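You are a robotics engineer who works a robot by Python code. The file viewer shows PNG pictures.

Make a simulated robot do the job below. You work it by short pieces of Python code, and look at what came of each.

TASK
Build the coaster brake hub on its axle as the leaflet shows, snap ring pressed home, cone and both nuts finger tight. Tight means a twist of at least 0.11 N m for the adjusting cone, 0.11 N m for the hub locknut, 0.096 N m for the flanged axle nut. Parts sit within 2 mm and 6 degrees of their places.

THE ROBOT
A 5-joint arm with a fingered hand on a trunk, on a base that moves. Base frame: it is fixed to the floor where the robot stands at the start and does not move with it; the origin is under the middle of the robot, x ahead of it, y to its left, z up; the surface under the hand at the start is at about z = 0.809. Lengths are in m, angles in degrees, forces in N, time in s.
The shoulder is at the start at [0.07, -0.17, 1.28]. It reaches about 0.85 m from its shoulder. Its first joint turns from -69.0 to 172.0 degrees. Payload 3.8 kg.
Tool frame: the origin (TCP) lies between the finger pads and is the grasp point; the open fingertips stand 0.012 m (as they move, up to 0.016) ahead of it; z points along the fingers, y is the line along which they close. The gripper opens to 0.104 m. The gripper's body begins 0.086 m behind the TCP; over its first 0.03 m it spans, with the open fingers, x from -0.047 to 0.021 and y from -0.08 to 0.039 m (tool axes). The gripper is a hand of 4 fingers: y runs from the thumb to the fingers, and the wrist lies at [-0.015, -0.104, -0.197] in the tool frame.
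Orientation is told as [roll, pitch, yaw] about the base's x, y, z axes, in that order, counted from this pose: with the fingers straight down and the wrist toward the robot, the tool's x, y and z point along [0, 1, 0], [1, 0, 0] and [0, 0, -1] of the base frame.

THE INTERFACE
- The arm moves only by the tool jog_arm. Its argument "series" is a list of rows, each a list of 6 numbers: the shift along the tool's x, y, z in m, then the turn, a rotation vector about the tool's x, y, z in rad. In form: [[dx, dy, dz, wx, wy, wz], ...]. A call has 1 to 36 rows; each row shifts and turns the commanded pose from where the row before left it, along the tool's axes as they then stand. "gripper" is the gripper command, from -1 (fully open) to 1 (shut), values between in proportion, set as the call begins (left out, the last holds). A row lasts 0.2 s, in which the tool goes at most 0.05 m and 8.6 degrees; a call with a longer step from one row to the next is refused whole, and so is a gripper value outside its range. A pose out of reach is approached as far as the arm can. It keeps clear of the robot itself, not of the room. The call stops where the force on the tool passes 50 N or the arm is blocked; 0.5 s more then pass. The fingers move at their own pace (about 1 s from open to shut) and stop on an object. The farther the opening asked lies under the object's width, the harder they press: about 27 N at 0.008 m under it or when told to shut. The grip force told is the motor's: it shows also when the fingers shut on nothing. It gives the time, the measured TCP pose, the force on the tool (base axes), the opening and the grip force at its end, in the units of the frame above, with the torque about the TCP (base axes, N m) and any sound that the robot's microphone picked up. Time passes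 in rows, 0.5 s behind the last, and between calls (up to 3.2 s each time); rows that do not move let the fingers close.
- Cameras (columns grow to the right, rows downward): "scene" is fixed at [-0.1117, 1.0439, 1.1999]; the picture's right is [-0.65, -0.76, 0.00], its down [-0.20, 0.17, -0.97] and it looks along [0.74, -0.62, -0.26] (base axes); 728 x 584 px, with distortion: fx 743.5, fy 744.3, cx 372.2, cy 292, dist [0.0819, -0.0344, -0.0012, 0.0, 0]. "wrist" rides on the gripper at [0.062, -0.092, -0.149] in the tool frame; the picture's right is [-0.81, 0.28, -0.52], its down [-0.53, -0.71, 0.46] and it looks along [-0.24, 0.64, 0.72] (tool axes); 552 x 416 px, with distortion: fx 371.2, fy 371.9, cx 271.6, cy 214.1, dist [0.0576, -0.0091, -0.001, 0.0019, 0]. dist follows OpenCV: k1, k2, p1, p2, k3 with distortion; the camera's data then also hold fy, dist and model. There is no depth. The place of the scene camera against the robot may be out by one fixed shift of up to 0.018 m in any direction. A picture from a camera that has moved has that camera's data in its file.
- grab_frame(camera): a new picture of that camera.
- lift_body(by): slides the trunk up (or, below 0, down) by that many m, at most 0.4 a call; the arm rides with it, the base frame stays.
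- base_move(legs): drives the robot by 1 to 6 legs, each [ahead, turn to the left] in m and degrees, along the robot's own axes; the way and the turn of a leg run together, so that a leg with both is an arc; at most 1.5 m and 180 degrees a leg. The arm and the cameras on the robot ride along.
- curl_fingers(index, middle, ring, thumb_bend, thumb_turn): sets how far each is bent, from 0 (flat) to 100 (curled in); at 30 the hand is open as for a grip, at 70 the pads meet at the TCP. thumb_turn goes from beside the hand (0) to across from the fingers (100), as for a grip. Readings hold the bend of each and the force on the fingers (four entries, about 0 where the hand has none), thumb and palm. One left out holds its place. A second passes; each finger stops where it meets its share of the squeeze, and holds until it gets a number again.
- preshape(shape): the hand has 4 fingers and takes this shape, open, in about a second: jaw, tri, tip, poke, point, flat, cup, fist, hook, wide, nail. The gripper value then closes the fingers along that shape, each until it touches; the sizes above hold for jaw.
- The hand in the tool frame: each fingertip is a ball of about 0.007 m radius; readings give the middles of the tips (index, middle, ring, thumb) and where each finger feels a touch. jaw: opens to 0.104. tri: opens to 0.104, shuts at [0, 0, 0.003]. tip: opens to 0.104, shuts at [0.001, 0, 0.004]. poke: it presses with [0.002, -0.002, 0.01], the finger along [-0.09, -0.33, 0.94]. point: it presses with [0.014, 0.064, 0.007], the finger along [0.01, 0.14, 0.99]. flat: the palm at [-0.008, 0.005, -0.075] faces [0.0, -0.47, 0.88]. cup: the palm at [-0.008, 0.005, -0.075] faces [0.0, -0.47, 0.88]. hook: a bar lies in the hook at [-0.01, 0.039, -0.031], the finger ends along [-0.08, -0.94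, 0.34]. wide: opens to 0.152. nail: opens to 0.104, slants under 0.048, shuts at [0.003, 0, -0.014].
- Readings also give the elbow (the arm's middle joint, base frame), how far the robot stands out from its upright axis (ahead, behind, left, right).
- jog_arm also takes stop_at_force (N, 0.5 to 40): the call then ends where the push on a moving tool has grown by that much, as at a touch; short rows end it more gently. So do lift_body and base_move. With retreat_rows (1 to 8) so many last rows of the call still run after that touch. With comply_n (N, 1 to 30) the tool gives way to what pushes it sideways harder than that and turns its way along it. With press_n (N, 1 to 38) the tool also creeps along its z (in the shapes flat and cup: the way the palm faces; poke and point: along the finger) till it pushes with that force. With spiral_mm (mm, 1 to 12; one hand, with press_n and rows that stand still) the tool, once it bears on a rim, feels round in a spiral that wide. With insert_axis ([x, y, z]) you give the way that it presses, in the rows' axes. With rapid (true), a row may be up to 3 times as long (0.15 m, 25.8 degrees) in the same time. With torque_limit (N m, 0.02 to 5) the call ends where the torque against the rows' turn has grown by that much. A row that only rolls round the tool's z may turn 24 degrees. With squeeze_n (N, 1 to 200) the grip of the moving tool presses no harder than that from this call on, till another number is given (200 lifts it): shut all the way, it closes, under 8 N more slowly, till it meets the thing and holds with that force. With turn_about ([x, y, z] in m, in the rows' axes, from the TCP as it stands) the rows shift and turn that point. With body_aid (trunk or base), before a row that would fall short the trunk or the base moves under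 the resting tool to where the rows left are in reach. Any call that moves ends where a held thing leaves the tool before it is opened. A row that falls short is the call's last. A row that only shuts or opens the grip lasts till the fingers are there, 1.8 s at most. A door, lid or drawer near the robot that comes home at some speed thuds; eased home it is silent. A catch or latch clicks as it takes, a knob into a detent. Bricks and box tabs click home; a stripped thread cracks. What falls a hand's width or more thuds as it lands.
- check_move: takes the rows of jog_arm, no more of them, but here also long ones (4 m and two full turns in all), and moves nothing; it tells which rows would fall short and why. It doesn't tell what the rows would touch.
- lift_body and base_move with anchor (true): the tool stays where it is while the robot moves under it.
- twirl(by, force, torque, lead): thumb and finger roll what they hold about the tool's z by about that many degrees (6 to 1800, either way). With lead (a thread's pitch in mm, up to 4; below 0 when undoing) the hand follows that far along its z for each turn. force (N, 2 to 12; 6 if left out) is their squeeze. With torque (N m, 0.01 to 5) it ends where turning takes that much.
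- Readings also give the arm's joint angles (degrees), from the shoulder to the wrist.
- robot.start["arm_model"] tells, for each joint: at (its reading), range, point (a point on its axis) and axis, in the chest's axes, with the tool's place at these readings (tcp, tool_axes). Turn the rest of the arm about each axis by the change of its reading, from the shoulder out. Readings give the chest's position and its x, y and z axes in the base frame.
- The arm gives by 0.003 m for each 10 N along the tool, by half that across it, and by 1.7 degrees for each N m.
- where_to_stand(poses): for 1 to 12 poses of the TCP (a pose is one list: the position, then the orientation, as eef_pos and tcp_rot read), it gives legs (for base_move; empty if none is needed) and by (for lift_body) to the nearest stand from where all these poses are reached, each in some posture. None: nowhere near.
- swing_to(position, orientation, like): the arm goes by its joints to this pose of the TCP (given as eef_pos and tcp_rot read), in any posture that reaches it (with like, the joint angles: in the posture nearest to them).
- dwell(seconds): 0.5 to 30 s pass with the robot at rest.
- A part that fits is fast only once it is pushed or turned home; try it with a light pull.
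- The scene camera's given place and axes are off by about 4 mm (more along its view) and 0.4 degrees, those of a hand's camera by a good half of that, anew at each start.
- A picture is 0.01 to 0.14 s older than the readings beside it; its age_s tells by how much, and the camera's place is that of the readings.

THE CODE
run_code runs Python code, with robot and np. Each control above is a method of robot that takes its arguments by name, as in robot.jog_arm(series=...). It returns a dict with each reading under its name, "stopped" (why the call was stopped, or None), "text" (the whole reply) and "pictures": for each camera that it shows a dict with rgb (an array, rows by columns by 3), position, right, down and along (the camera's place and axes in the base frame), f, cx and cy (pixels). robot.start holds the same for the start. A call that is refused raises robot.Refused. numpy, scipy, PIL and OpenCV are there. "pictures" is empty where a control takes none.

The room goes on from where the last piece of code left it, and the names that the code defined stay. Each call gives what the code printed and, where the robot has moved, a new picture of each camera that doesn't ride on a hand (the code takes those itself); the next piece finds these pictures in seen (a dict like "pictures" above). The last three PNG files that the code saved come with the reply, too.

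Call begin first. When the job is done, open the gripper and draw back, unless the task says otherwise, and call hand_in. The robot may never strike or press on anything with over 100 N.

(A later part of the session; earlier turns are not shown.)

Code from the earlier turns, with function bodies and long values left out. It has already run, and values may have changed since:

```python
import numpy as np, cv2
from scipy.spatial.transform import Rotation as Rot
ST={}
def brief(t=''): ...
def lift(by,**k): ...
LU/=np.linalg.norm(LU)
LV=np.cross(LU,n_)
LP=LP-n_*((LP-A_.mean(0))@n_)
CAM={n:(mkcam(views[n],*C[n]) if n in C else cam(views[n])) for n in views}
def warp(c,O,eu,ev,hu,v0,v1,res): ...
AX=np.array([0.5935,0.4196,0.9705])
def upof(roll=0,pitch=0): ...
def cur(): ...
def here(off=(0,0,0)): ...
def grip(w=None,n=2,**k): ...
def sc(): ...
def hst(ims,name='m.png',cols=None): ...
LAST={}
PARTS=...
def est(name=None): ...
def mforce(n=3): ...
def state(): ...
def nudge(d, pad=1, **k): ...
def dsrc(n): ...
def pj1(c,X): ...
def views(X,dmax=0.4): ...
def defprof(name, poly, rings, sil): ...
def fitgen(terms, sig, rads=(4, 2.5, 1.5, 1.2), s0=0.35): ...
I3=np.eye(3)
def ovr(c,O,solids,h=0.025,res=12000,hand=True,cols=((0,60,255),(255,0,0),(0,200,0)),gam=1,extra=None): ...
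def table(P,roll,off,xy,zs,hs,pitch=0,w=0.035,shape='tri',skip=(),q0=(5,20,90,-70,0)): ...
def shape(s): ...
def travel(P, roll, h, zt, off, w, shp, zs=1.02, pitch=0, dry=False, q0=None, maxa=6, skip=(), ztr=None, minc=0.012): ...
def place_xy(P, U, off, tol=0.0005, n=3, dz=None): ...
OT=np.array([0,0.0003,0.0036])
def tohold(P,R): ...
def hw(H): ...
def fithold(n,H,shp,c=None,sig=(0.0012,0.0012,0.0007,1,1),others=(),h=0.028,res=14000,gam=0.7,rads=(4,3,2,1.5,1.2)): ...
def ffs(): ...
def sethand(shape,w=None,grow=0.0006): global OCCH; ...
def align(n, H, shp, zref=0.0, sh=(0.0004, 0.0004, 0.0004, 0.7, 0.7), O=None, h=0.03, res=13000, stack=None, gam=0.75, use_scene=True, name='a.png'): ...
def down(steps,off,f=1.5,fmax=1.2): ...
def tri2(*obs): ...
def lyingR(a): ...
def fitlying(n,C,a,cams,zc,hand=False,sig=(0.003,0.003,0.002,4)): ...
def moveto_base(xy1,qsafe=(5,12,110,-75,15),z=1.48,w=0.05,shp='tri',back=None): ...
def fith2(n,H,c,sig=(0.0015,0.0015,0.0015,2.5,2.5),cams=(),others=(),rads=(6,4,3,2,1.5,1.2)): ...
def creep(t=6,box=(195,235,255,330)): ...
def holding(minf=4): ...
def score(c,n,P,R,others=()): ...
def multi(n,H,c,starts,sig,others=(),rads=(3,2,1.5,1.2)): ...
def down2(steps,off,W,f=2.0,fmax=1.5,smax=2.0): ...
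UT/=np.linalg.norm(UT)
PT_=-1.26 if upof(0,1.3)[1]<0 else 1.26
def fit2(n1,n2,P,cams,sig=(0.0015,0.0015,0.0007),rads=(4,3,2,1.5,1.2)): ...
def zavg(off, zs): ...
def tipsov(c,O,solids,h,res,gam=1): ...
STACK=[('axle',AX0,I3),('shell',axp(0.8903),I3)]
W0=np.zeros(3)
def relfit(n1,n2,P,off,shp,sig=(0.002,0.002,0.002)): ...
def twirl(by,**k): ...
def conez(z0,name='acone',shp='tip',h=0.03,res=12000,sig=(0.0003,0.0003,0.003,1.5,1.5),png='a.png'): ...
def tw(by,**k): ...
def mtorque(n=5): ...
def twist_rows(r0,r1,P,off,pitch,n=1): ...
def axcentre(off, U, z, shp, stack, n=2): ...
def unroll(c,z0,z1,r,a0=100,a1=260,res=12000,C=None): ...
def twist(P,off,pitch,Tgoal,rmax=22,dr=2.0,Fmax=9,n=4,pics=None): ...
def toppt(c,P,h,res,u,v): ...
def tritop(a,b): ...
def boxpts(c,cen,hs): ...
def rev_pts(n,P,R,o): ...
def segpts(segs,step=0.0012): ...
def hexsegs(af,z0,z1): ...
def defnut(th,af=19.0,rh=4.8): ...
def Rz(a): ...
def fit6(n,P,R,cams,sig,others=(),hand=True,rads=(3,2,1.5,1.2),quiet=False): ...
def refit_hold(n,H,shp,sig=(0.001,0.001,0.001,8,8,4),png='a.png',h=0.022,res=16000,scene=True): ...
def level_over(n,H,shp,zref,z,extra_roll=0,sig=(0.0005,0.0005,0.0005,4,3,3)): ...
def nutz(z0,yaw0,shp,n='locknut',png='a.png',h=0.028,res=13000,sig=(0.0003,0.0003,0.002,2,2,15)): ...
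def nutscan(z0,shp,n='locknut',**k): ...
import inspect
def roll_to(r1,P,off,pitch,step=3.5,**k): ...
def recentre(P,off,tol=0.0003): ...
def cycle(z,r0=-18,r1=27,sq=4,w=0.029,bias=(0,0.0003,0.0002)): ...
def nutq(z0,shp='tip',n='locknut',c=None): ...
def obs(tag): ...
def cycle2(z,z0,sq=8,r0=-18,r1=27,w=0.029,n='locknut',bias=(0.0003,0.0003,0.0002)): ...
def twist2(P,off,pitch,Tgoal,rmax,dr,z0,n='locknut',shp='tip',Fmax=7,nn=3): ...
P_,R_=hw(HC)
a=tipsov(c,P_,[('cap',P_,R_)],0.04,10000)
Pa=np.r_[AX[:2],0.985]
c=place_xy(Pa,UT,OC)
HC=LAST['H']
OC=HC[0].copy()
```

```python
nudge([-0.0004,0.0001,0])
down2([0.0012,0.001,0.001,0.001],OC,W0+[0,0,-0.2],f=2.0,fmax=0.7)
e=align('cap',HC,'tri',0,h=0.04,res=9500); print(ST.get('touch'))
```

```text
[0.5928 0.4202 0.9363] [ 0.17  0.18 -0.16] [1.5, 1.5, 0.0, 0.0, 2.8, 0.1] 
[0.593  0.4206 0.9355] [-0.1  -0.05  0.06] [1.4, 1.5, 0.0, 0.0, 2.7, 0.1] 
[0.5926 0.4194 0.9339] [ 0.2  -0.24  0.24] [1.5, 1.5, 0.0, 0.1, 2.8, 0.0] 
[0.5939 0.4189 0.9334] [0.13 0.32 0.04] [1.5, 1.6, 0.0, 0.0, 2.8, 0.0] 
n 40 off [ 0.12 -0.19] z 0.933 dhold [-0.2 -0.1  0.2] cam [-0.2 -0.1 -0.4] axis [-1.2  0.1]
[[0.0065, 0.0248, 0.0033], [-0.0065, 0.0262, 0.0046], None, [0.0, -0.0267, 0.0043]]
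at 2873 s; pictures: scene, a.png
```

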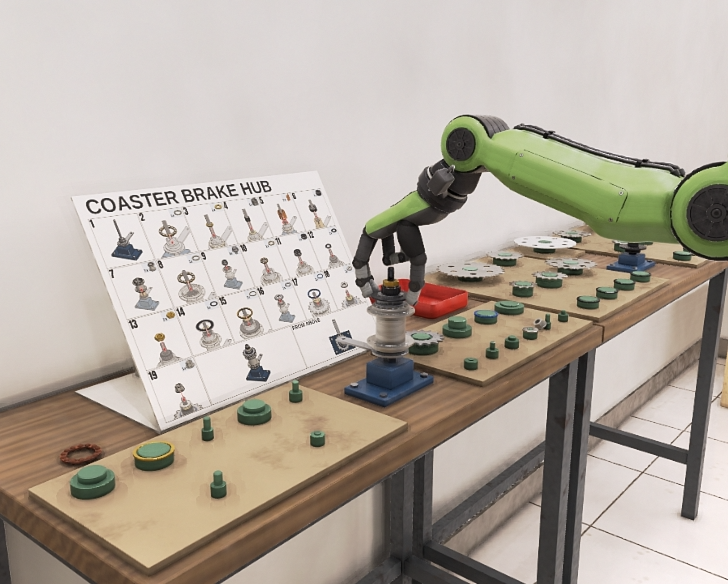

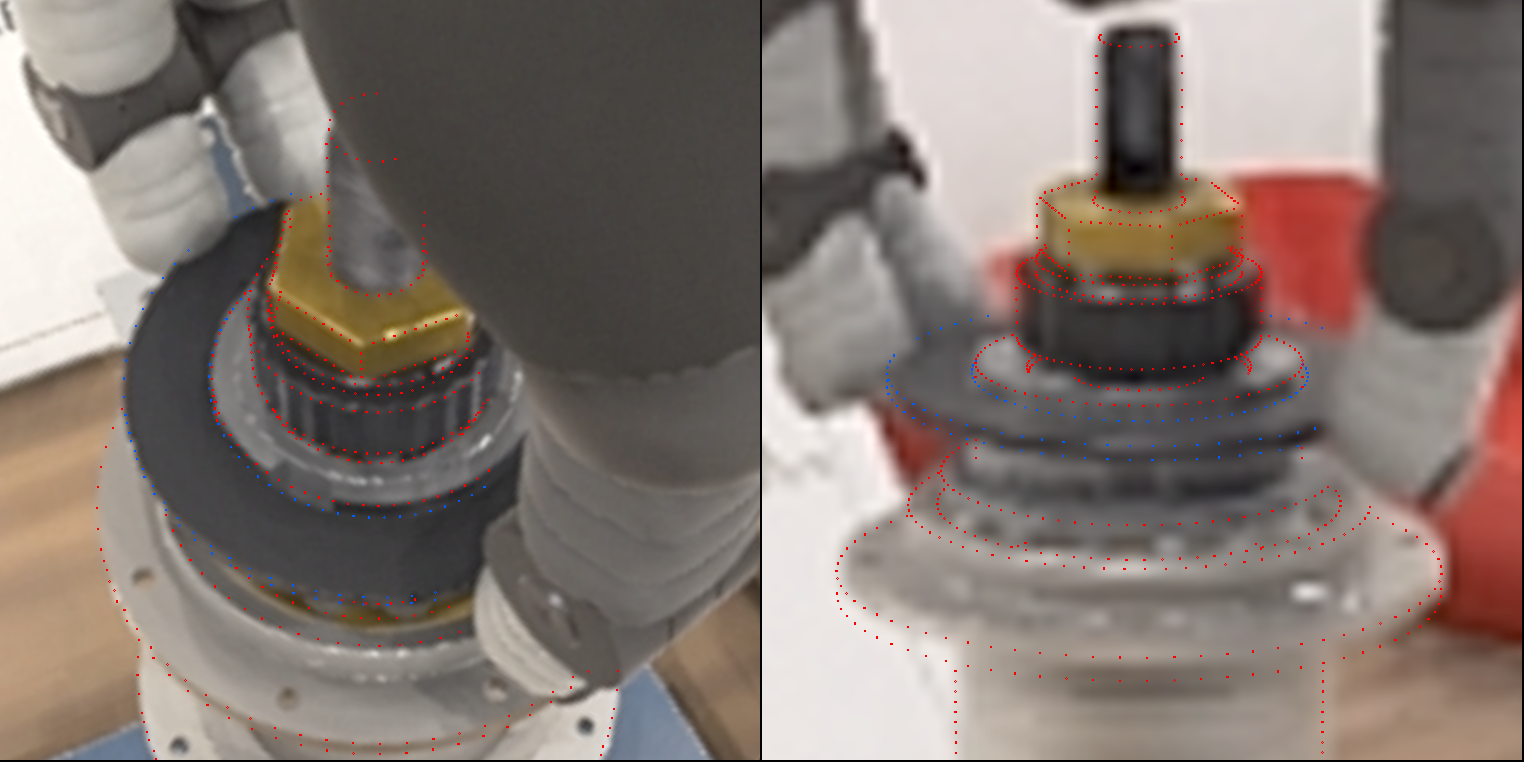

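```python
down2([0.003,0.003,0.0012,0.001,0.0008,0.0008],OC,W0+[0,0,-0.1],f=2.0,fmax=0.8)
grip(None,n=3,squeeze_n=1.2)
grip(0.064,n=4); print(ST['finger forces'],mforce())
lift(0.03,stop_at_force=3)
P,R=conez(0.9243,name='cap',shp='tri',h=0.04,res=9000,sig=(0.0006,0.0006,0.002,2,2))
lift(0.04)
```

```text
[0.5949 0.4213 0.9311] [-0.05 -0.19  0.02] [1.5, 1.4, 0.1, 0.0, 2.9, 0.1] 
[0.5921 0.4202 0.9277] [-0.12 -0.16 -0.22] [1.5, 1.6, 0.1, 0.0, 2.7, 0.1] 
[0.5941 0.4197 0.9258] [-0.1   0.09  0.23] [1.5, 1.5, 0.1, 0.0, 2.8, 0.0] 
[0.594  0.4195 0.9248] [0.06 0.24 0.31] [1.6, 1.4, 0.1, 0.0, 2.9, 0.1] 
[0.594  0.4195 0.9248] [0.03 0.23 0.57] [1.5, 1.4, 0.0, 0.0, 2.7, 0.0] 
[0.594  0.4199 0.924 ] [0.13 0.19 1.35] [1.6, 1.6, 0.0, 0.0, 2.9, 0.0] 
[0.0, 0.0, 0.1, 0.1, 0.0, 0.0] [0.19 0.14 0.05]
cap [0.5936 0.4192 0.9255] d [ 0.1 -0.4  1.2] sd [0.43 0.09 0.79] tilt [-1.2 -2.7]
at 2888 s; pictures: scene, a.png
```

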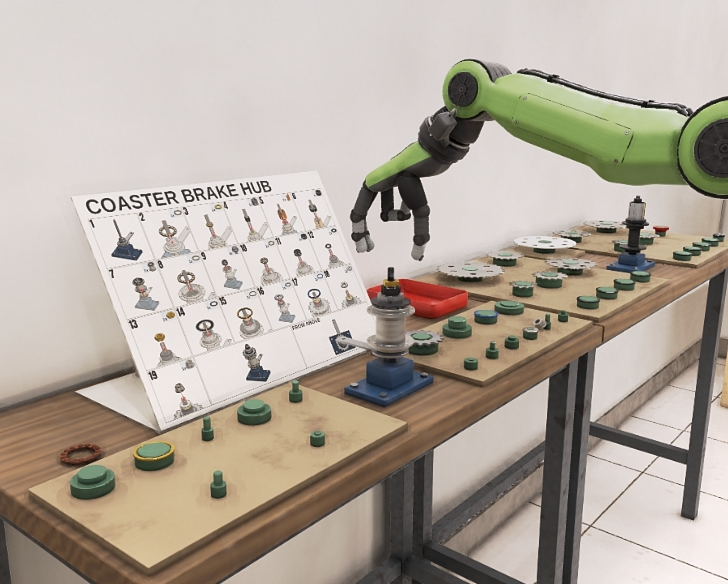

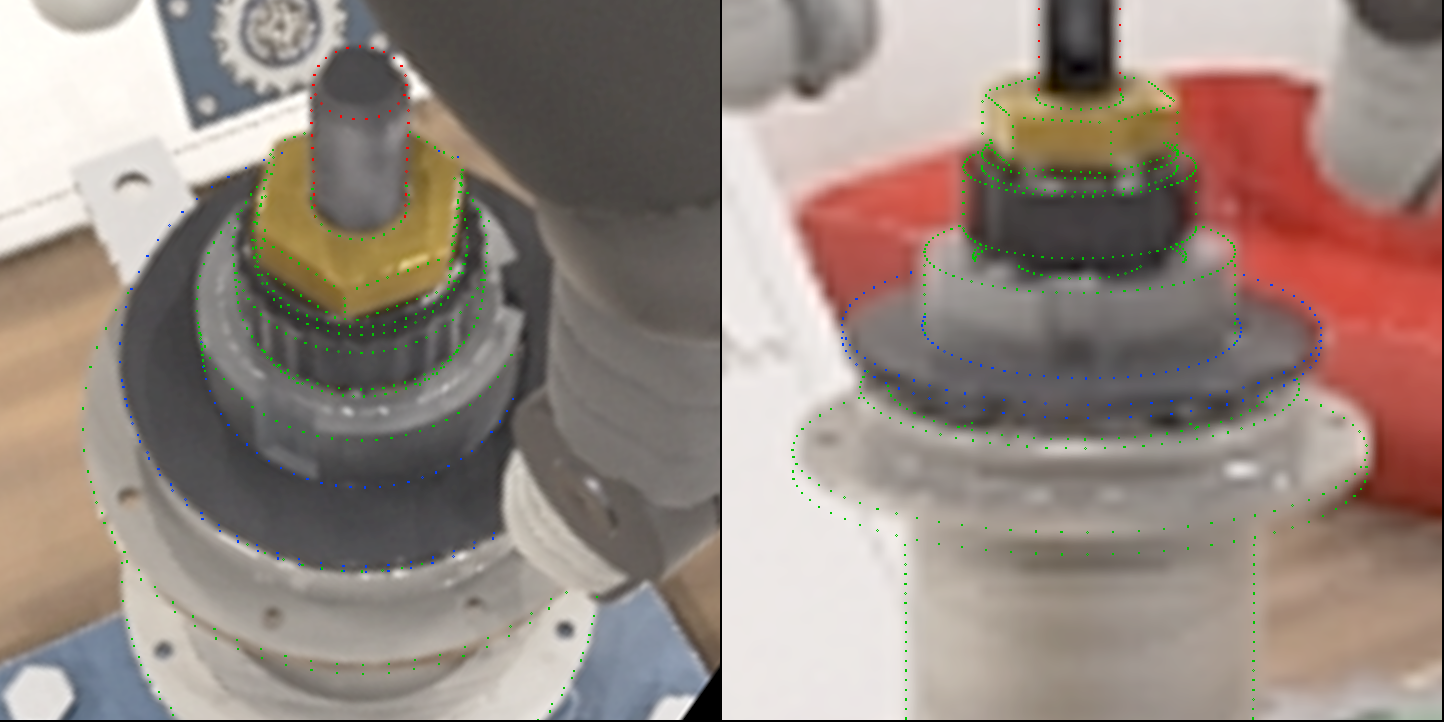

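```python
STACK.append(('cap',np.r_[AX[:2],0.9247],I3)); PARTS['hub5']=(AX[0],AX[1],0.027,0.926)
dsrc('rect')
def leafview(c,u,v,h=0.04,res=9000,gam=2.0):
    a=warp(c,LP+u*LU+v*LV,LU,-LV,h,-h,h,res); return (255*(np.clip(a,0,255)/255.)**gam).astype(np.uint8)
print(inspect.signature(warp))
ims=[]
for k in ('L1','L4'):
    ims.append(leafview(CAM[k],0.17,0.16,0.18,2000))
hst(ims,'a.png')
```

```text
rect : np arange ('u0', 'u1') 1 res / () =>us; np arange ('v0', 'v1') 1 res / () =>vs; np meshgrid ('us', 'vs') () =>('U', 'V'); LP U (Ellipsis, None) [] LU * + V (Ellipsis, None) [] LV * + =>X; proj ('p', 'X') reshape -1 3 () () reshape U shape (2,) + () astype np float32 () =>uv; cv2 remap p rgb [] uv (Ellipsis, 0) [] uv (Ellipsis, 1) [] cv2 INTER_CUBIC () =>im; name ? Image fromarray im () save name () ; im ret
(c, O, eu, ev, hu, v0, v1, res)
at 2888 s; pictures: a.png
```

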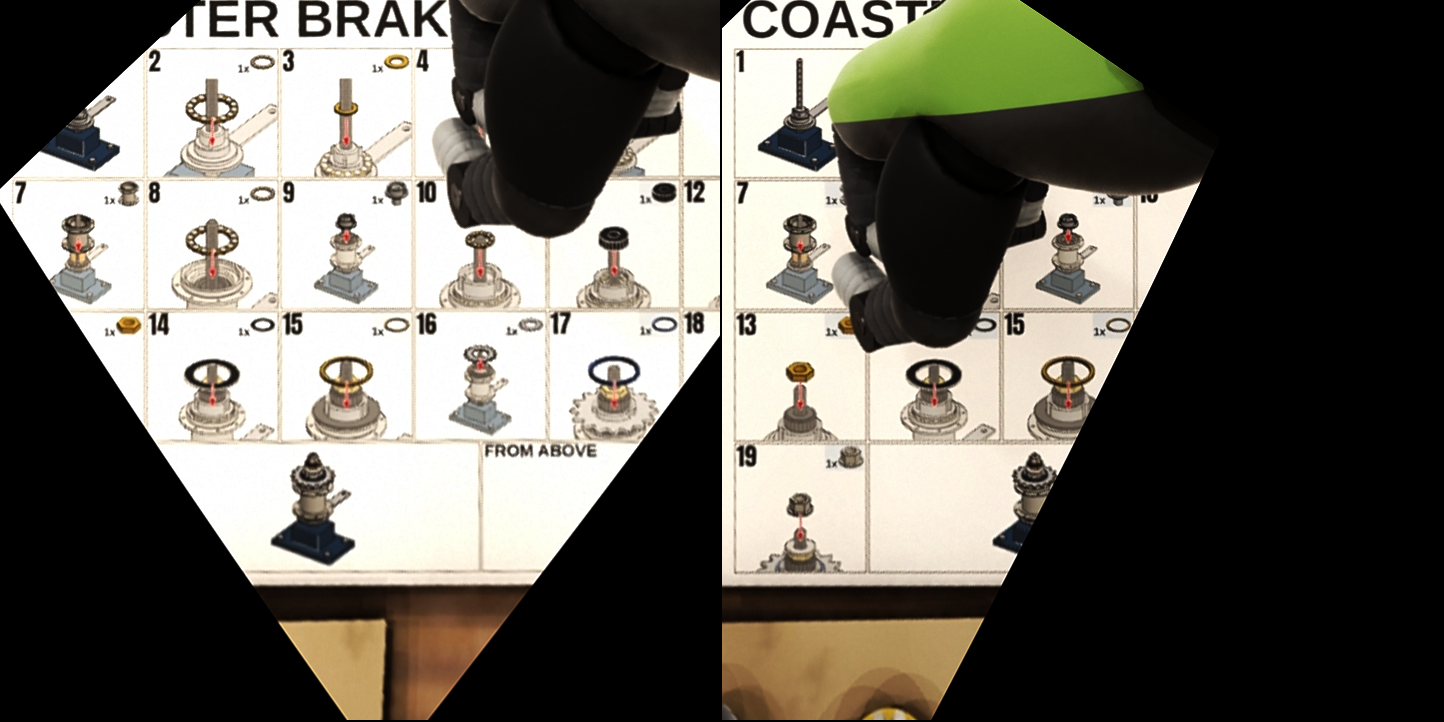

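```python
ims=[]
for u in (0.096,0.163):
    X=LP+u*LU+0.178*LV; vs=views(X); print(vs[:8])
    for d,k,uv in vs[:3]:
        ims.append(leafview(CAM[k],u,0.176,0.03,10000,gam=1.8))
hst(ims,'a.png',cols=3)
```

```text
[(np.float64(0.149), 'g1', [52.0, 383.0]), (np.float64(0.272), 'L4', [230.0, 314.0]), (np.float64(0.306), 'f3', [443.0, 337.0]), (np.float64(0.313), 'd4', [440.0, 234.0]), (np.float64(0.318), 'g7', [489.0, 290.0]), (np.float64(0.319), 'g3', [414.0, 222.0]), (np.float64(0.319), 'g6', [411.0, 254.0]), (np.float64(0.32), 'g5', [476.0, 333.0])]
[(np.float64(0.172), 'g1', [156.0, 228.0]), (np.float64(0.325), 'd4', [495.0, 315.0]), (np.float64(0.33), 'g6', [462.0, 333.0]), (np.float64(0.332), 'L1', [105.0, 273.0]), (np.float64(0.333), 'g3', [468.0, 294.0]), (np.float64(0.334), 'd5', [447.0, 213.0]), (np.float64(0.338), 'tw0', [199.0, 94.0]), (np.float64(0.338), 'tw1', [201.0, 94.0])]
at 2888 s; pictures: a.png
```

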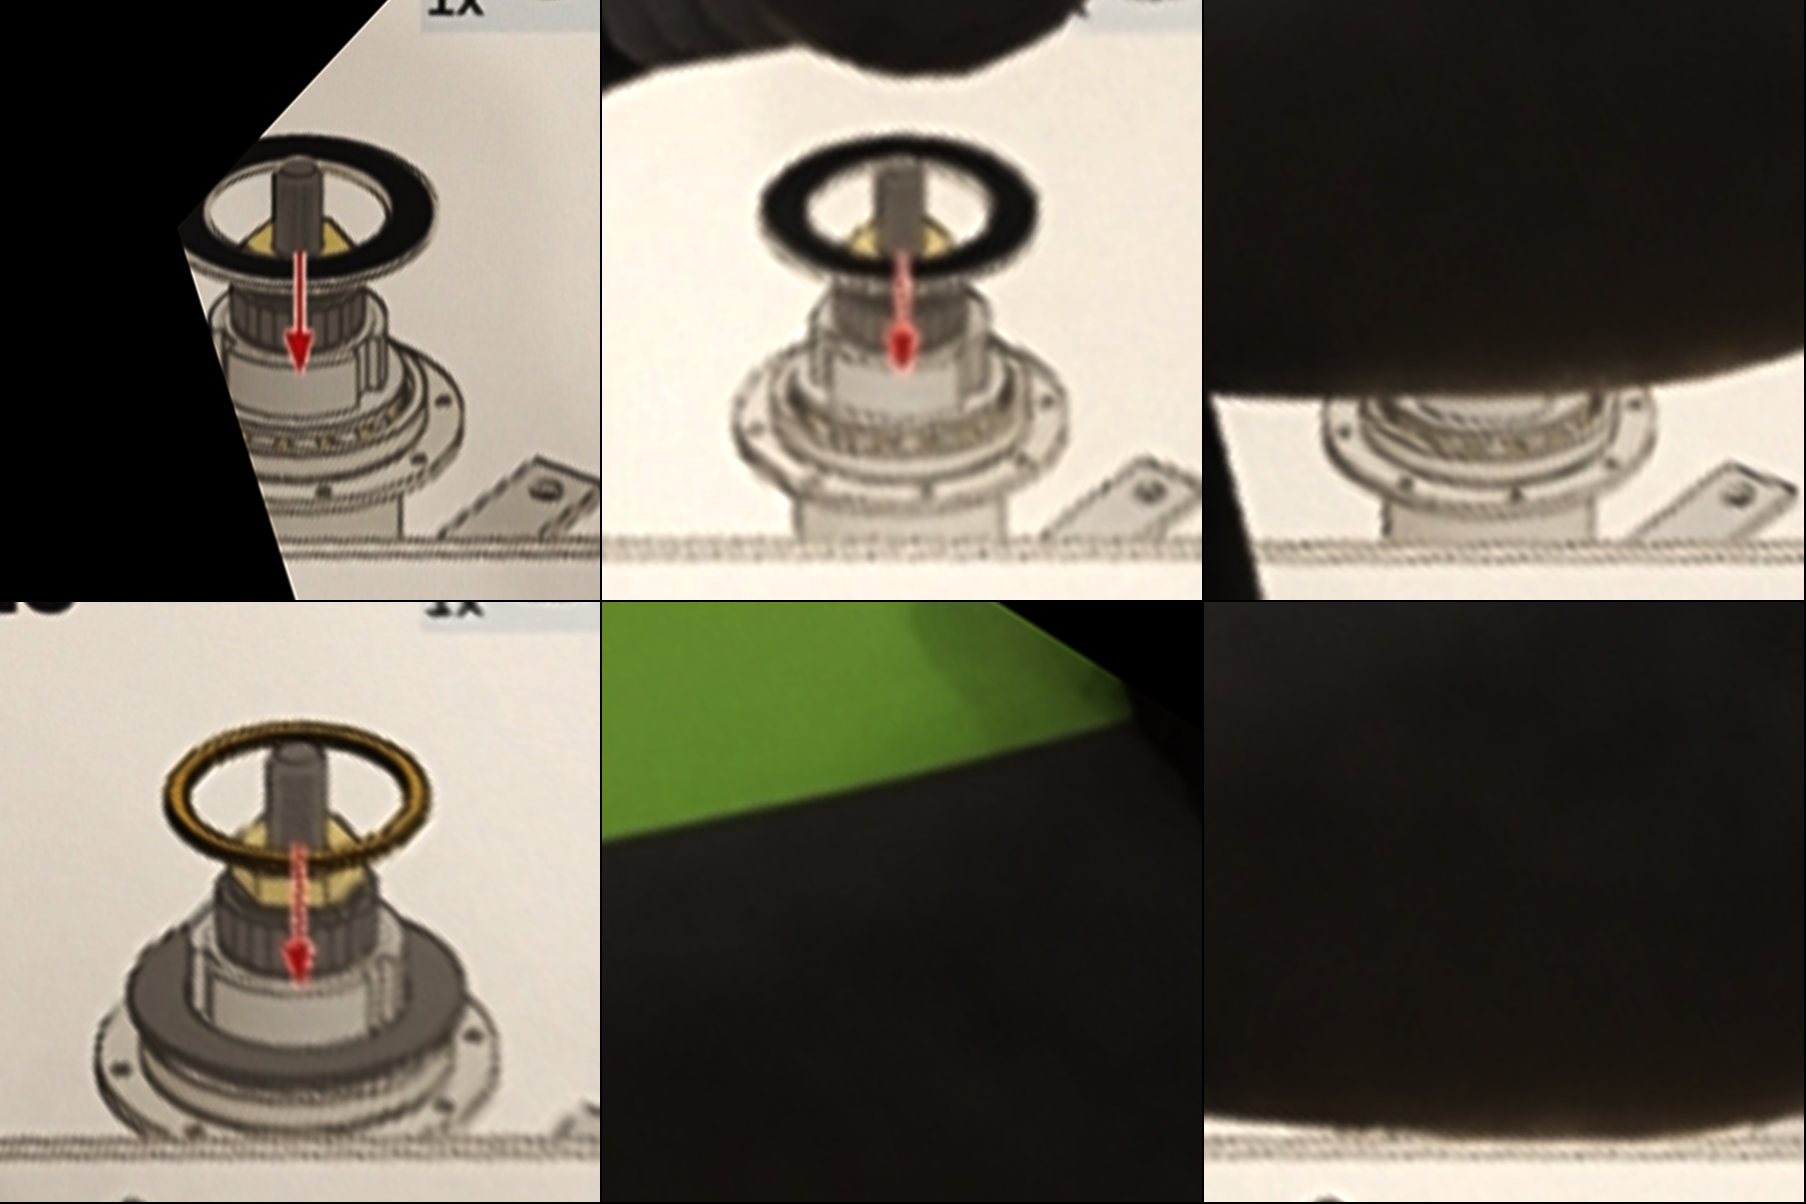

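```python
Ps=np.array([0.5864,0.7584,0.823])
vs=views(Ps); print(vs[:8])
ims=[ovr(CAM[k],Ps,[],0.03,9000,gam=0.8) for d,k,uv in vs[:5]]+[ovr(sc(),Ps,[],0.03,9000,gam=0.8)]
hst(ims,'a.png',cols=3)
h0,xy,z0,q=state()
table(np.r_[Ps[:2],0.823],0,OT,xy,[1.25,1.3,1.35],[42,48,54],PT_,0.056,'tri',skip=('spacer',))
```

```text
[(np.float64(0.259), 'e2', [321.0, 305.0]), (np.float64(0.273), 'g7', [219.0, 192.0]), (np.float64(0.297), 'g5', [227.0, 200.0]), (np.float64(0.298), 'f3', [197.0, 200.0]), (np.float64(0.303), 'd3', [297.0, 211.0]), (np.float64(0.304), 'd4', [191.0, 132.0]), (np.float64(0.307), 'g3', [164.0, 142.0]), (np.float64(0.319), 'g6', [175.0, 153.0])]
z 1.25 h 42 psi 44 [30.0, -1.0, 76.0, -68.0, -2.0] m 22 (0.075, 'wrist-table') [(21.7, 'index1', 'cpeg1'), (22.2, 'index0', 'cpeg1')]
z 1.25 h 48 psi 39 [27.0, 5.0, 81.0, -70.0, 8.0] m 28 (0.075, 'wrist-table') [(24.7, 'index1', 'cpeg1'), (25.1, 'index0', 'cpeg1')]
z 1.25 h 54 psi 34 [23.0, 12.0, 86.0, -73.0, 18.0] m 35 (0.075, 'wrist-table') [(25.0, 'middle0', 'leaflet'), (28.1, 'index1', 'cpeg1')]
z 1.30 h 42 psi 44 [29.0, -1.0, 67.0, -58.0, -2.0] m 22 (0.075, 'wrist-table') [(21.8, 'index1', 'cpeg1'), (22.3, 'index0', 'cpeg1')]
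z 1.30 h 48 psi 40 [26.0, 5.0, 73.0, -61.0, 7.0] m 28 (0.075, 'wrist-table') [(24.3, 'index1', 'cpeg1'), (24.8, 'index0', 'cpeg1')]
z 1.30 h 54 psi 36 [22.0, 12.0, 78.0, -63.0, 18.0] m 35 (0.075, 'wrist-table') [(25.1, 'middle0', 'leaflet'), (27.2, 'index1', 'cpeg1')]
z 1.35 h 42 psi 44 [30.0, -1.0, 56.0, -48.0, -1.0] m 22 (0.075, 'wrist-table') [(21.9, 'index1', 'cpeg1'), (22.4, 'index0', 'cpeg1')]
z 1.35 h 48 psi 41 [26.0, 5.0, 62.0, -50.0, 7.0] m 28 (0.075, 'wrist-table') [(23.9, 'index1', 'cpeg1'), (24.4, 'index0', 'cpeg1')]
z 1.35 h 54 psi 37 [22.0, 11.0, 68.0, -53.0, 16.0] m 34 (0.075, 'wrist-table') [(25.3, 'middle0', 'leaflet'), (26.2, 'index1', 'cpeg1')]
at 2888 s; pictures: a.png
```

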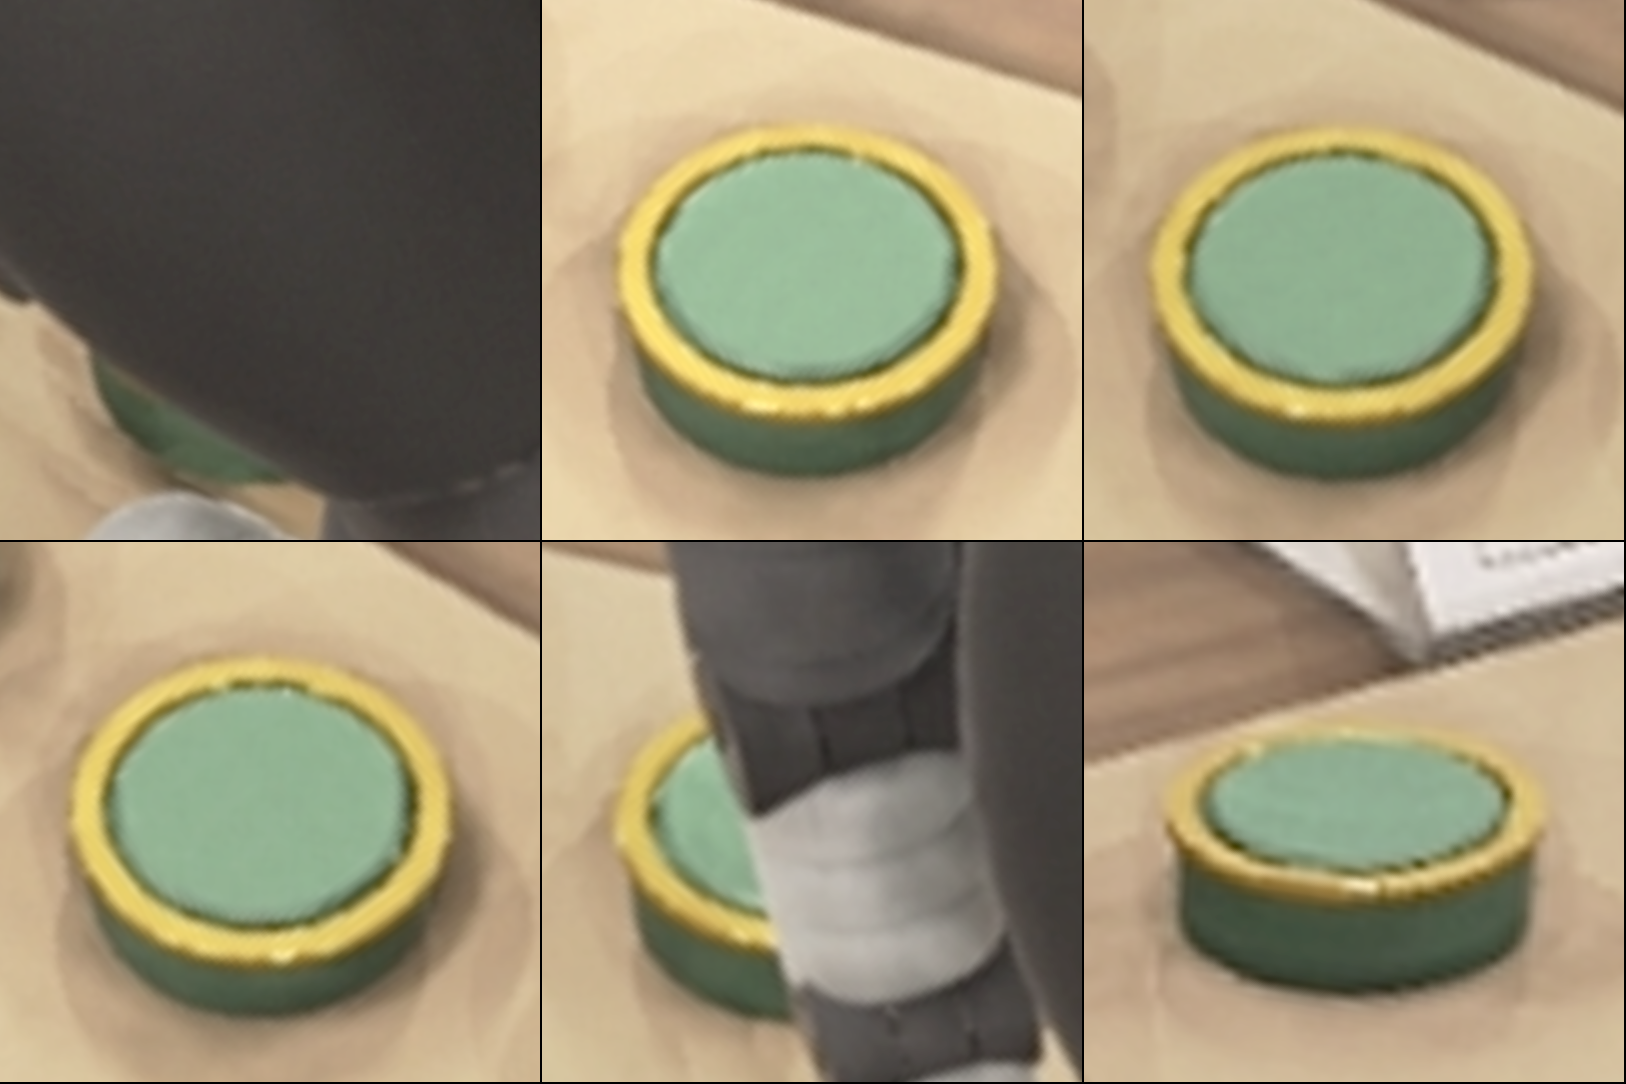

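```python
defprof('spacer',[[17.6,-1],[21.2,-1],[21.2,1],[17.6,1]],[[21.15,0.9],[17.6,0.9],[21.15,-0.9]],[])
defprof('spacerpeg',[[0,-13.2],[19.7,-13.2],[19.7,-1.05],[16.6,-1.05],[16.6,1.6],[0,1.6]],[[19.7,-13.2],[16.4,1.5]],[[19.7,-12,19.7,-2]])
Ps=fit2('spacer','spacerpeg',Ps,[CAM[k] for k in ('g7','g5','f3','d4')])
grip(0.058,n=3)
Pc=np.r_[Ps[:2],0.86]
travel(Pc,0,45,1.34,OT,0.058,'tri',zs=1.0,pitch=PT_)
c=place_xy(Pc,UT,OT); print(c['n'],here(OT),ST['fingertips']); CAM['sp1']=c
sethand('tri')
Q=fit2('spacer','spacerpeg',Ps,[c])
hst([tipsov(c,Q,[('spacer',Q,I3),('spacerpeg',Q,I3)],0.045,9000),tipsov(sc(),Q,[('spacer',Q,I3),('spacerpeg',Q,I3)],0.045,9000)],'a.png')
```

```text
spacer [0.5862 0.7593 0.8231] [-0.2  0.9  0.1]
travel (0.046, (46.0, 'thumb0', 'axle'), (0.14, 'wrist-axle'), [0.594, 0.421, 1.019]) 1.004 psi 42.0 q [28.0, 2.0, 69.0, -59.0, 3.0] end (0.0289, (28.9, 'thumb0', 'spacer'), (0.112, 'wrist-table'))
 t 2895.4 p [0.5873, 0.7542, 0.8639] rpy [0.1, -1.2, 41.8] F [0.2, 0.1, -0.5] T [-0.05, 0.02, 0.0] op 0.058 g 0.0 q [27.4, 1.9, 69.7, -59.0, 2.6] base [0.0069, 0.4236, 44.6] cz 1.3404
0 [0.5862 0.7594 0.8595] [[0.0101, 0.0358, 0.0041], [-0.0085, 0.0357, 0.0042], [-0.0256, -0.0067, -0.0563], [0.0003, -0.0377, 0.0034]]
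spacer [0.5872 0.7591 0.8229] [ 0.9 -0.3 -0.2]
at 2896 s; pictures: scene, a.png
```

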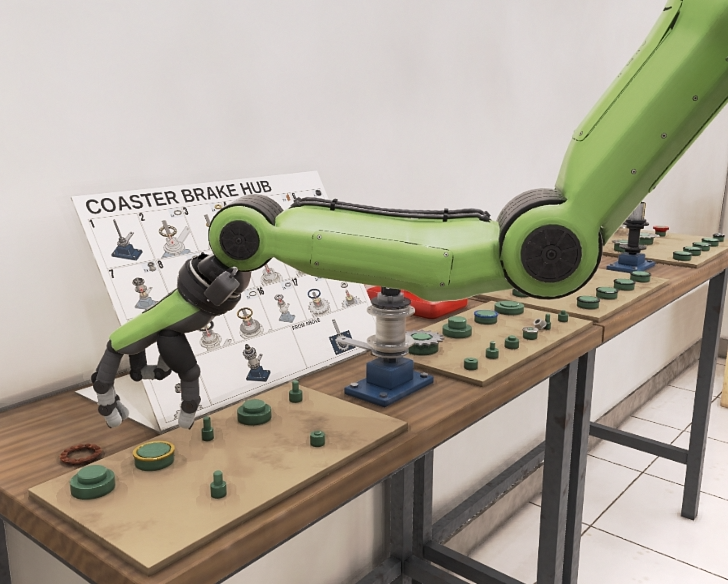

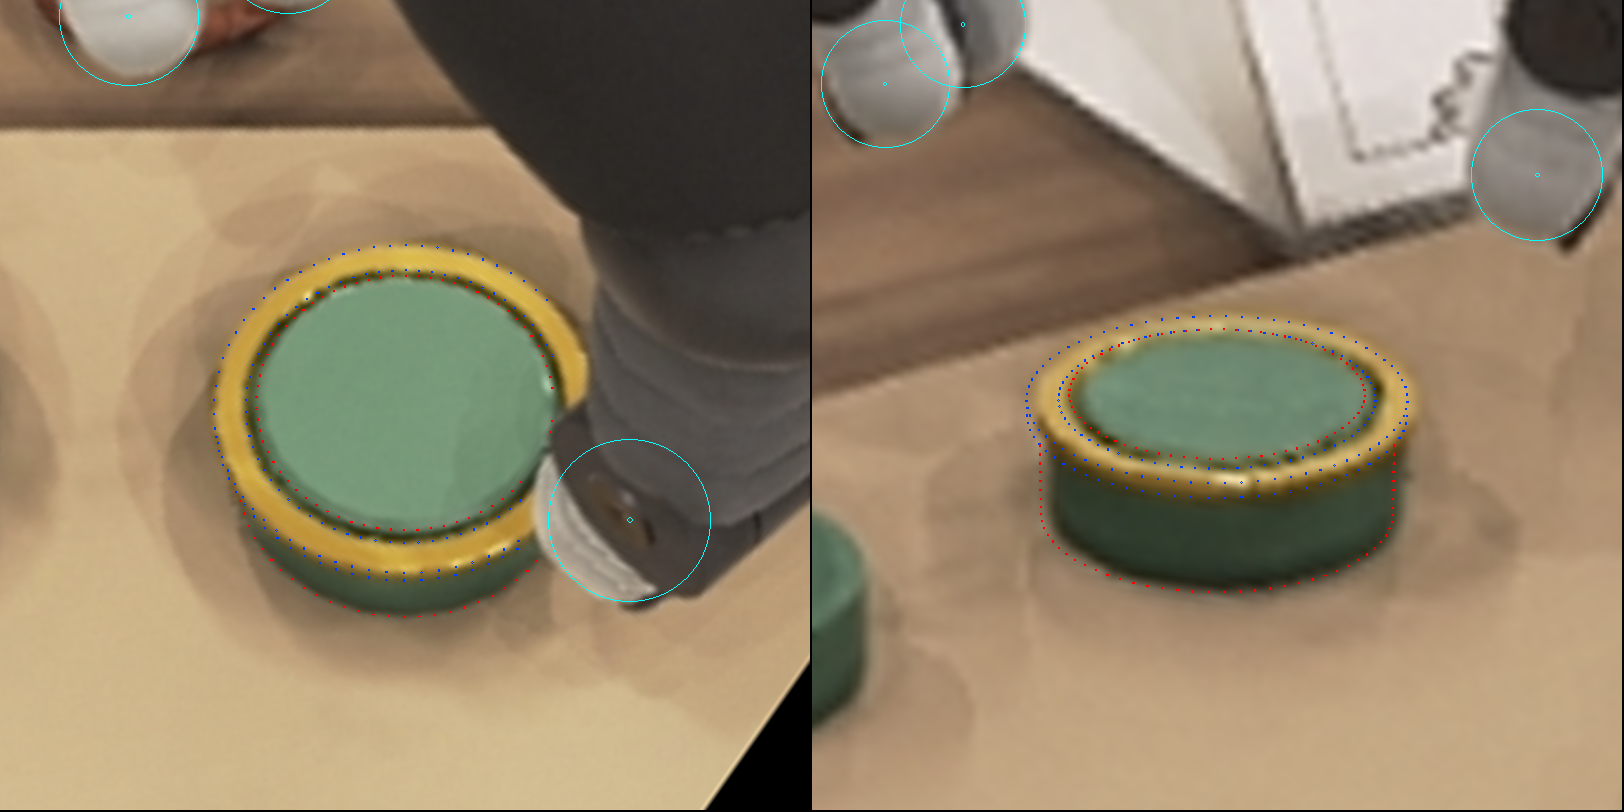

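```python
nudge([0.0005,-0.0001,0])
m=zavg(OT,[0.012,0.008,0.005,0.004,0.003])
c,Q,d=relfit('spacer','spacerpeg',Ps,OT,'tri')
grip(0.049,n=3); print(ST['fingertips'])
m=zavg(OT,[0.002,0.0012,0.001])
c,Q,d=relfit('spacer','spacerpeg',Ps,OT,'tri')
t,Rt=cur(); print(np.round(t+np.array(ST['fingertips'])@Rt.T,4))
s_=sc()
hst([tipsov(c,Q,[('spacer',Q,I3),('spacerpeg',Q,I3)],0.045,9000),tipsov(s_,Q,[('spacer',Q,I3),('spacerpeg',Q,I3)],0.045,9000)],'a.png')
```

```text
avg [0.586  0.7606 0.8278] [0.3 0.6 0.3]
spacer [0.5864 0.761  0.8217] [ 0.2  1.7 -1.4]
part in tool frame rel off (mm) [-1.03  0.11  5.86] world [ 0.86 -0.6  -5.86]
[[0.0096, 0.0319, 0.0041], [-0.0082, 0.0318, 0.0038], [-0.0252, -0.0073, -0.0549], [0.0005, -0.0323, 0.0035]]
avg [0.5863 0.7601 0.8238] [0.4 0.2 0.3]
spacer [0.5872 0.7592 0.8223] [ 1.  -0.1 -0.8]
part in tool frame rel off (mm) [-1.58  0.41  1.43] world [ 1.39 -0.87 -1.42]
[[0.6027 0.7885 0.8239]
 [0.6146 0.7753 0.8241]
 [0.5964 0.7355 0.882 ]
 [0.5614 0.7385 0.8231]]
at 2905 s; pictures: scene, a.png
```

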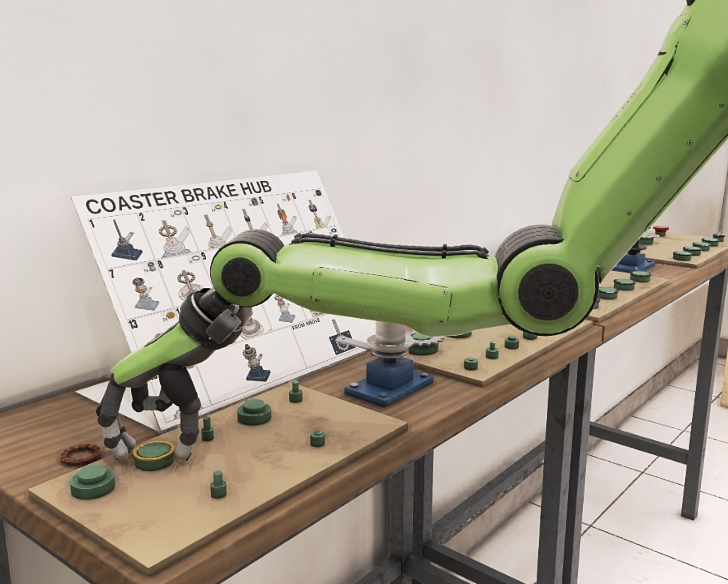

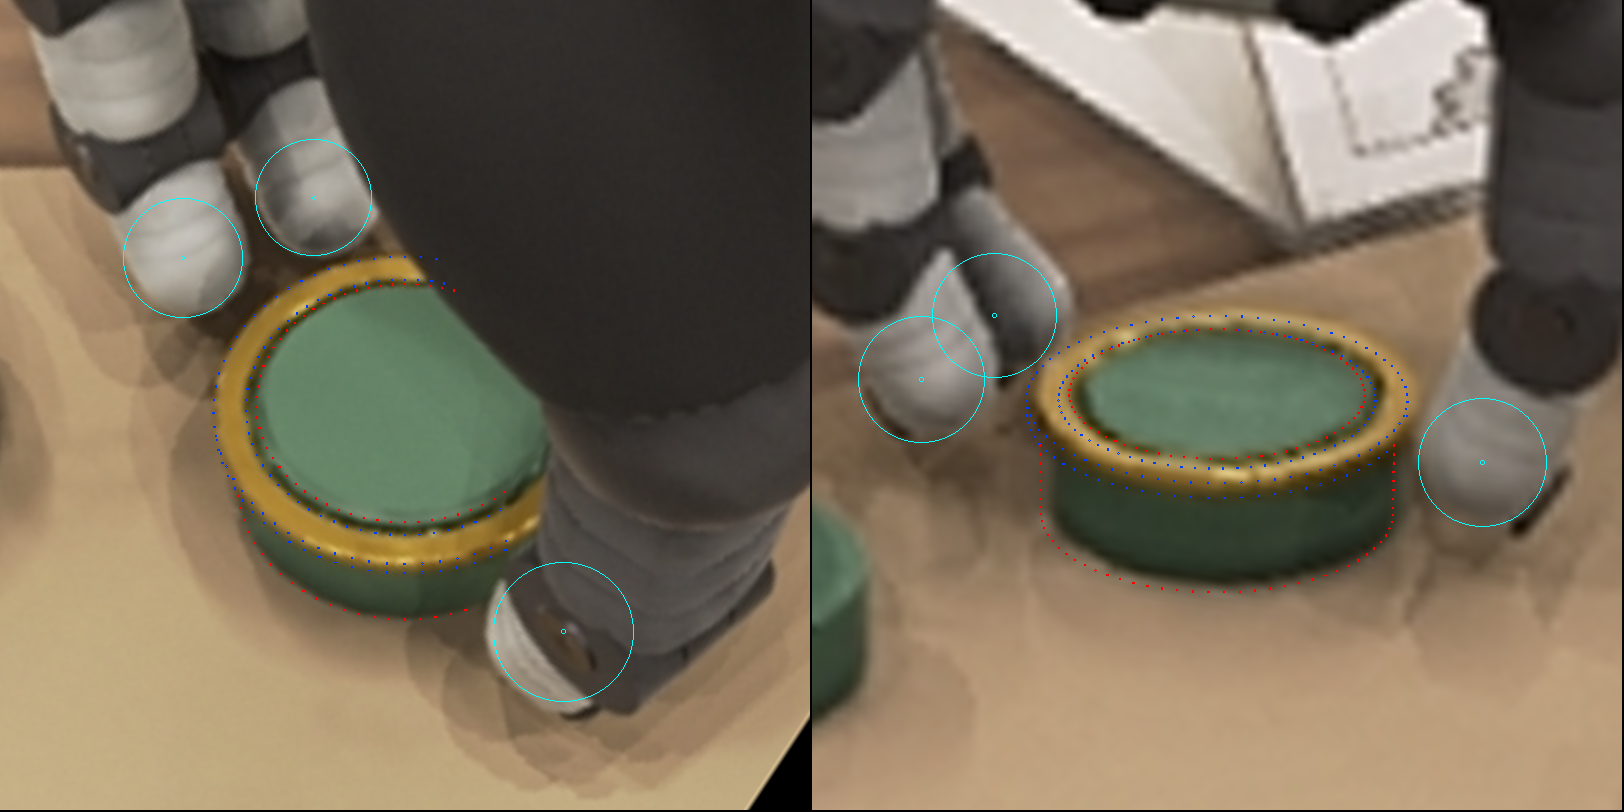

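```python
nudge(cur()[1]@np.array([-0.0012,0,0])); lift(-0.0011)
grip(None,n=8,squeeze_n=3); brief(); print(ST['stopped'],ST['finger forces'],ST['fingertips'],ST.get('touch'))
if 0.03<ST['opening']<0.045 and not ST['stopped']:
    for d in (0.002,0.003,0.03):
        lift(d,stop_at_force=3); print(ST['stopped'],ST['finger forces'],ST['opening'])
c=est(); sethand('tri')
HP=(np.array([0.0,-0.0008,0.0035]),Rot.from_rotvec([0.02,0,0]).as_matrix()@np.diag([1.,-1,-1]))
HP=refit_hold('spacer',HP,'tri',sig=(0.001,0.001,0.0006,3,3,0.1),h=0.04,res=9000)
```

```text
t 2908.6 p [0.5865, 0.7588, 0.8264] rpy [0.0, -1.2, 42.4] F [0.7, 0.7, 1.6] T [-0.02, -0.03, 0.0] op 0.0352 g 3.2 q [27.9, 1.5, 68.5, -58.2, 2.1] base [0.0069, 0.4236, 44.6] cz 1.3049
None [2.2, 2.6, 0.1, 0.0, 3.2, 0.1] [[0.0088, 0.0233, 0.0043], [-0.009, 0.0236, 0.0039], [-0.0252, -0.0062, -0.0595], [0.0004, -0.0279, 0.0026]] [[0.0073, 0.0193, 0.0042], [-0.008, 0.0183, 0.0046], None, [0.001, -0.0211, 0.0029]]
None [1.9, 2.2, 0.0, 0.0, 3.1, 0.1] 0.0353
None [1.8, 2.0, 0.1, 0.0, 3.6, 0.0] 0.0355
None [1.8, 2.0, 0.0, 0.0, 3.6, 0.0] 0.0355
hold [ 0.9 -2.   3.5] [-0.045  0.042 -0.998] world tilt [ 2.7 -1. ] P [0.5844 0.7586 0.8579] scb [-0.4 -0.7 -0.3]
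at 2912 s; pictures: scene, a.png
```

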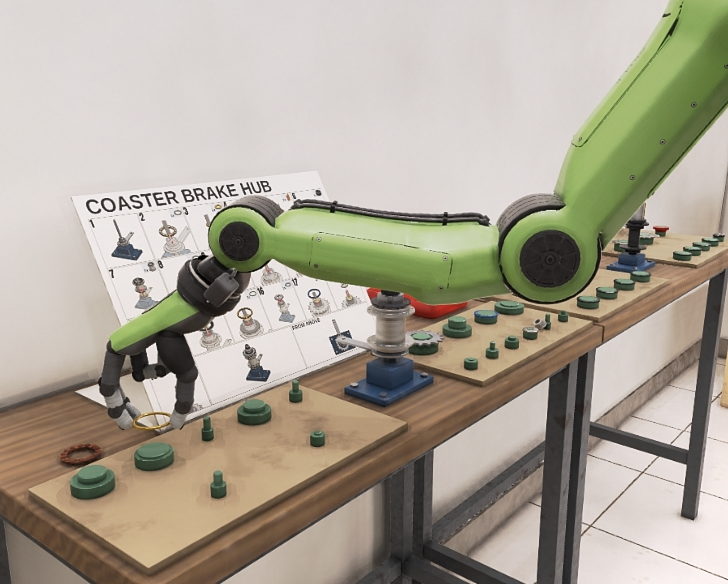

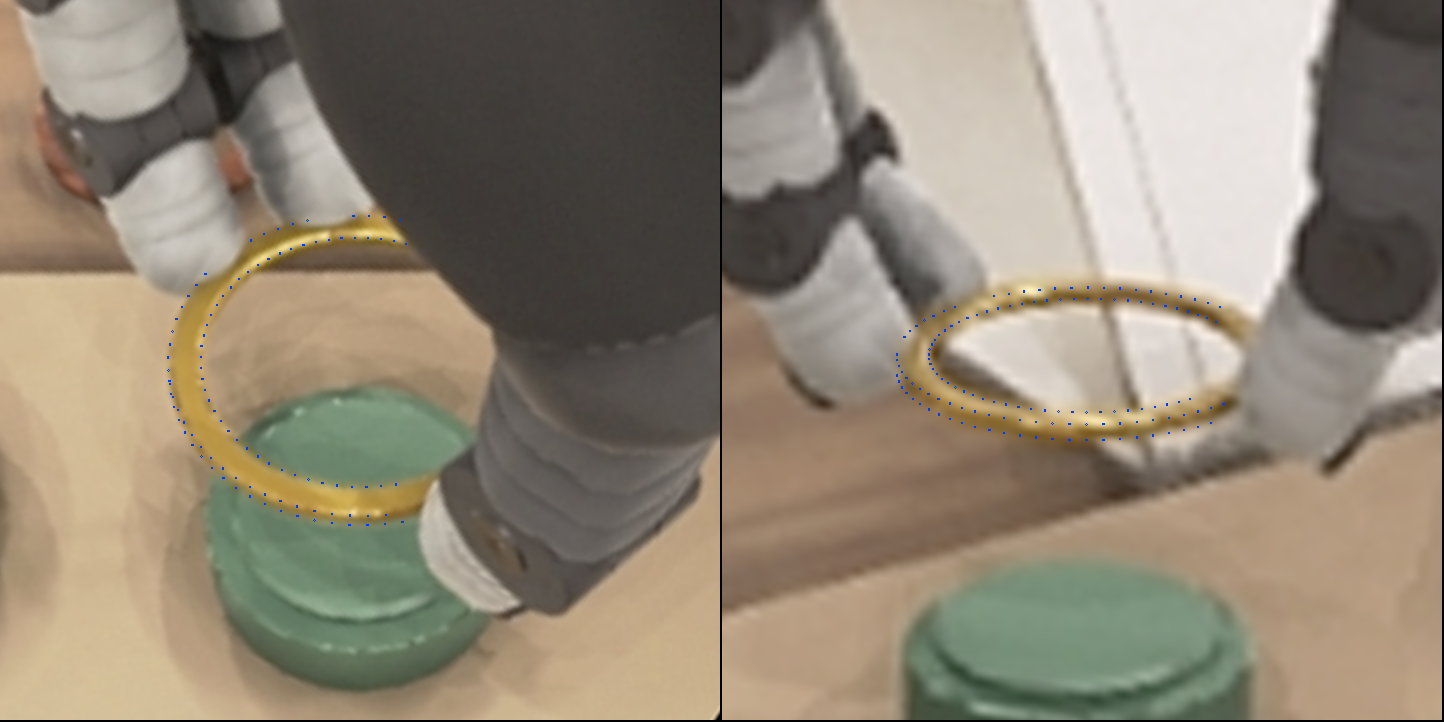

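```python
PARTS['spacer']=(0.5864,0.7594,0.0198,0.825)
OPc=HP[0].copy(); UPs=upof(-2.0,-2.2)
Pa=np.r_[AX[:2],0.985]
travel(Pa,-2.0,12,1.45,OPc,0.04,'tri',zs=1.0,pitch=-2.2)
c=place_xy(Pa,UPs,OPc); print(c['n'],here(OPc))
HP=refit_hold('spacer',HP,'tri',sig=(0.001,0.001,0.0006,3,3,0.1),h=0.04,res=9000,png='b.png'); OPc=HP[0].copy()
down2([0.015,0.015,0.01,0.004],OPc,W0,f=2.5,fmax=1.2)
e=align('spacer',HP,'tri',0,h=0.035,res=10500)
print(ST['finger forces'])
```

```text
travel (0.0276, (27.6, 'thumb0', 'axle'), (0.126, 'wrist-axle'), [0.596, 0.419, 1.004]) 1.001 psi 18.9 q [15.0, -3.0, 91.0, -67.0, -8.0] end (0.0169, (16.9, 'thumb0', 'axle'), (0.111, 'wrist-axle'))
NEW heard thud
STOPPED: stopped in leg 1: the held thing left the tool; the commanded pose is now the measured one
65 [0.5935 0.4195 1.0034]
hold [ 0.5 -3.1  4.2] [ 0.02  -0.003 -1.   ] world tilt [-2.5  3.1] P [0.5925 0.4191 1.0028] scb [ 0.   0.1 -0.3]
[0.5929 0.4187 0.9881] [0.11 0.03 0.25] [0.0, 0.0, 0.0, 0.0, 0.1, 0.0] 
STOPPED: the force on the tool changed by as much as was asked; the commanded pose is now the measured one
[0.5914 0.4205 0.9752] [-0.08 -0.15  1.14] [0.0, 0.0, 0.1, 0.0, 0.0, 0.1] the force on the tool changed by as much as was asked; the commanded pose is now the measured one
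n 58 off [-1.23 -0.43] z 0.9751 dhold [-0.   0.3  0. ] cam [ 0.1  0.  -0.7] axis [-2.4  3.1]
[0.0, 0.0, 0.1, 0.0, 0.0, 0.1]
at 2929 s; pictures: scene, b.png, a.png
```

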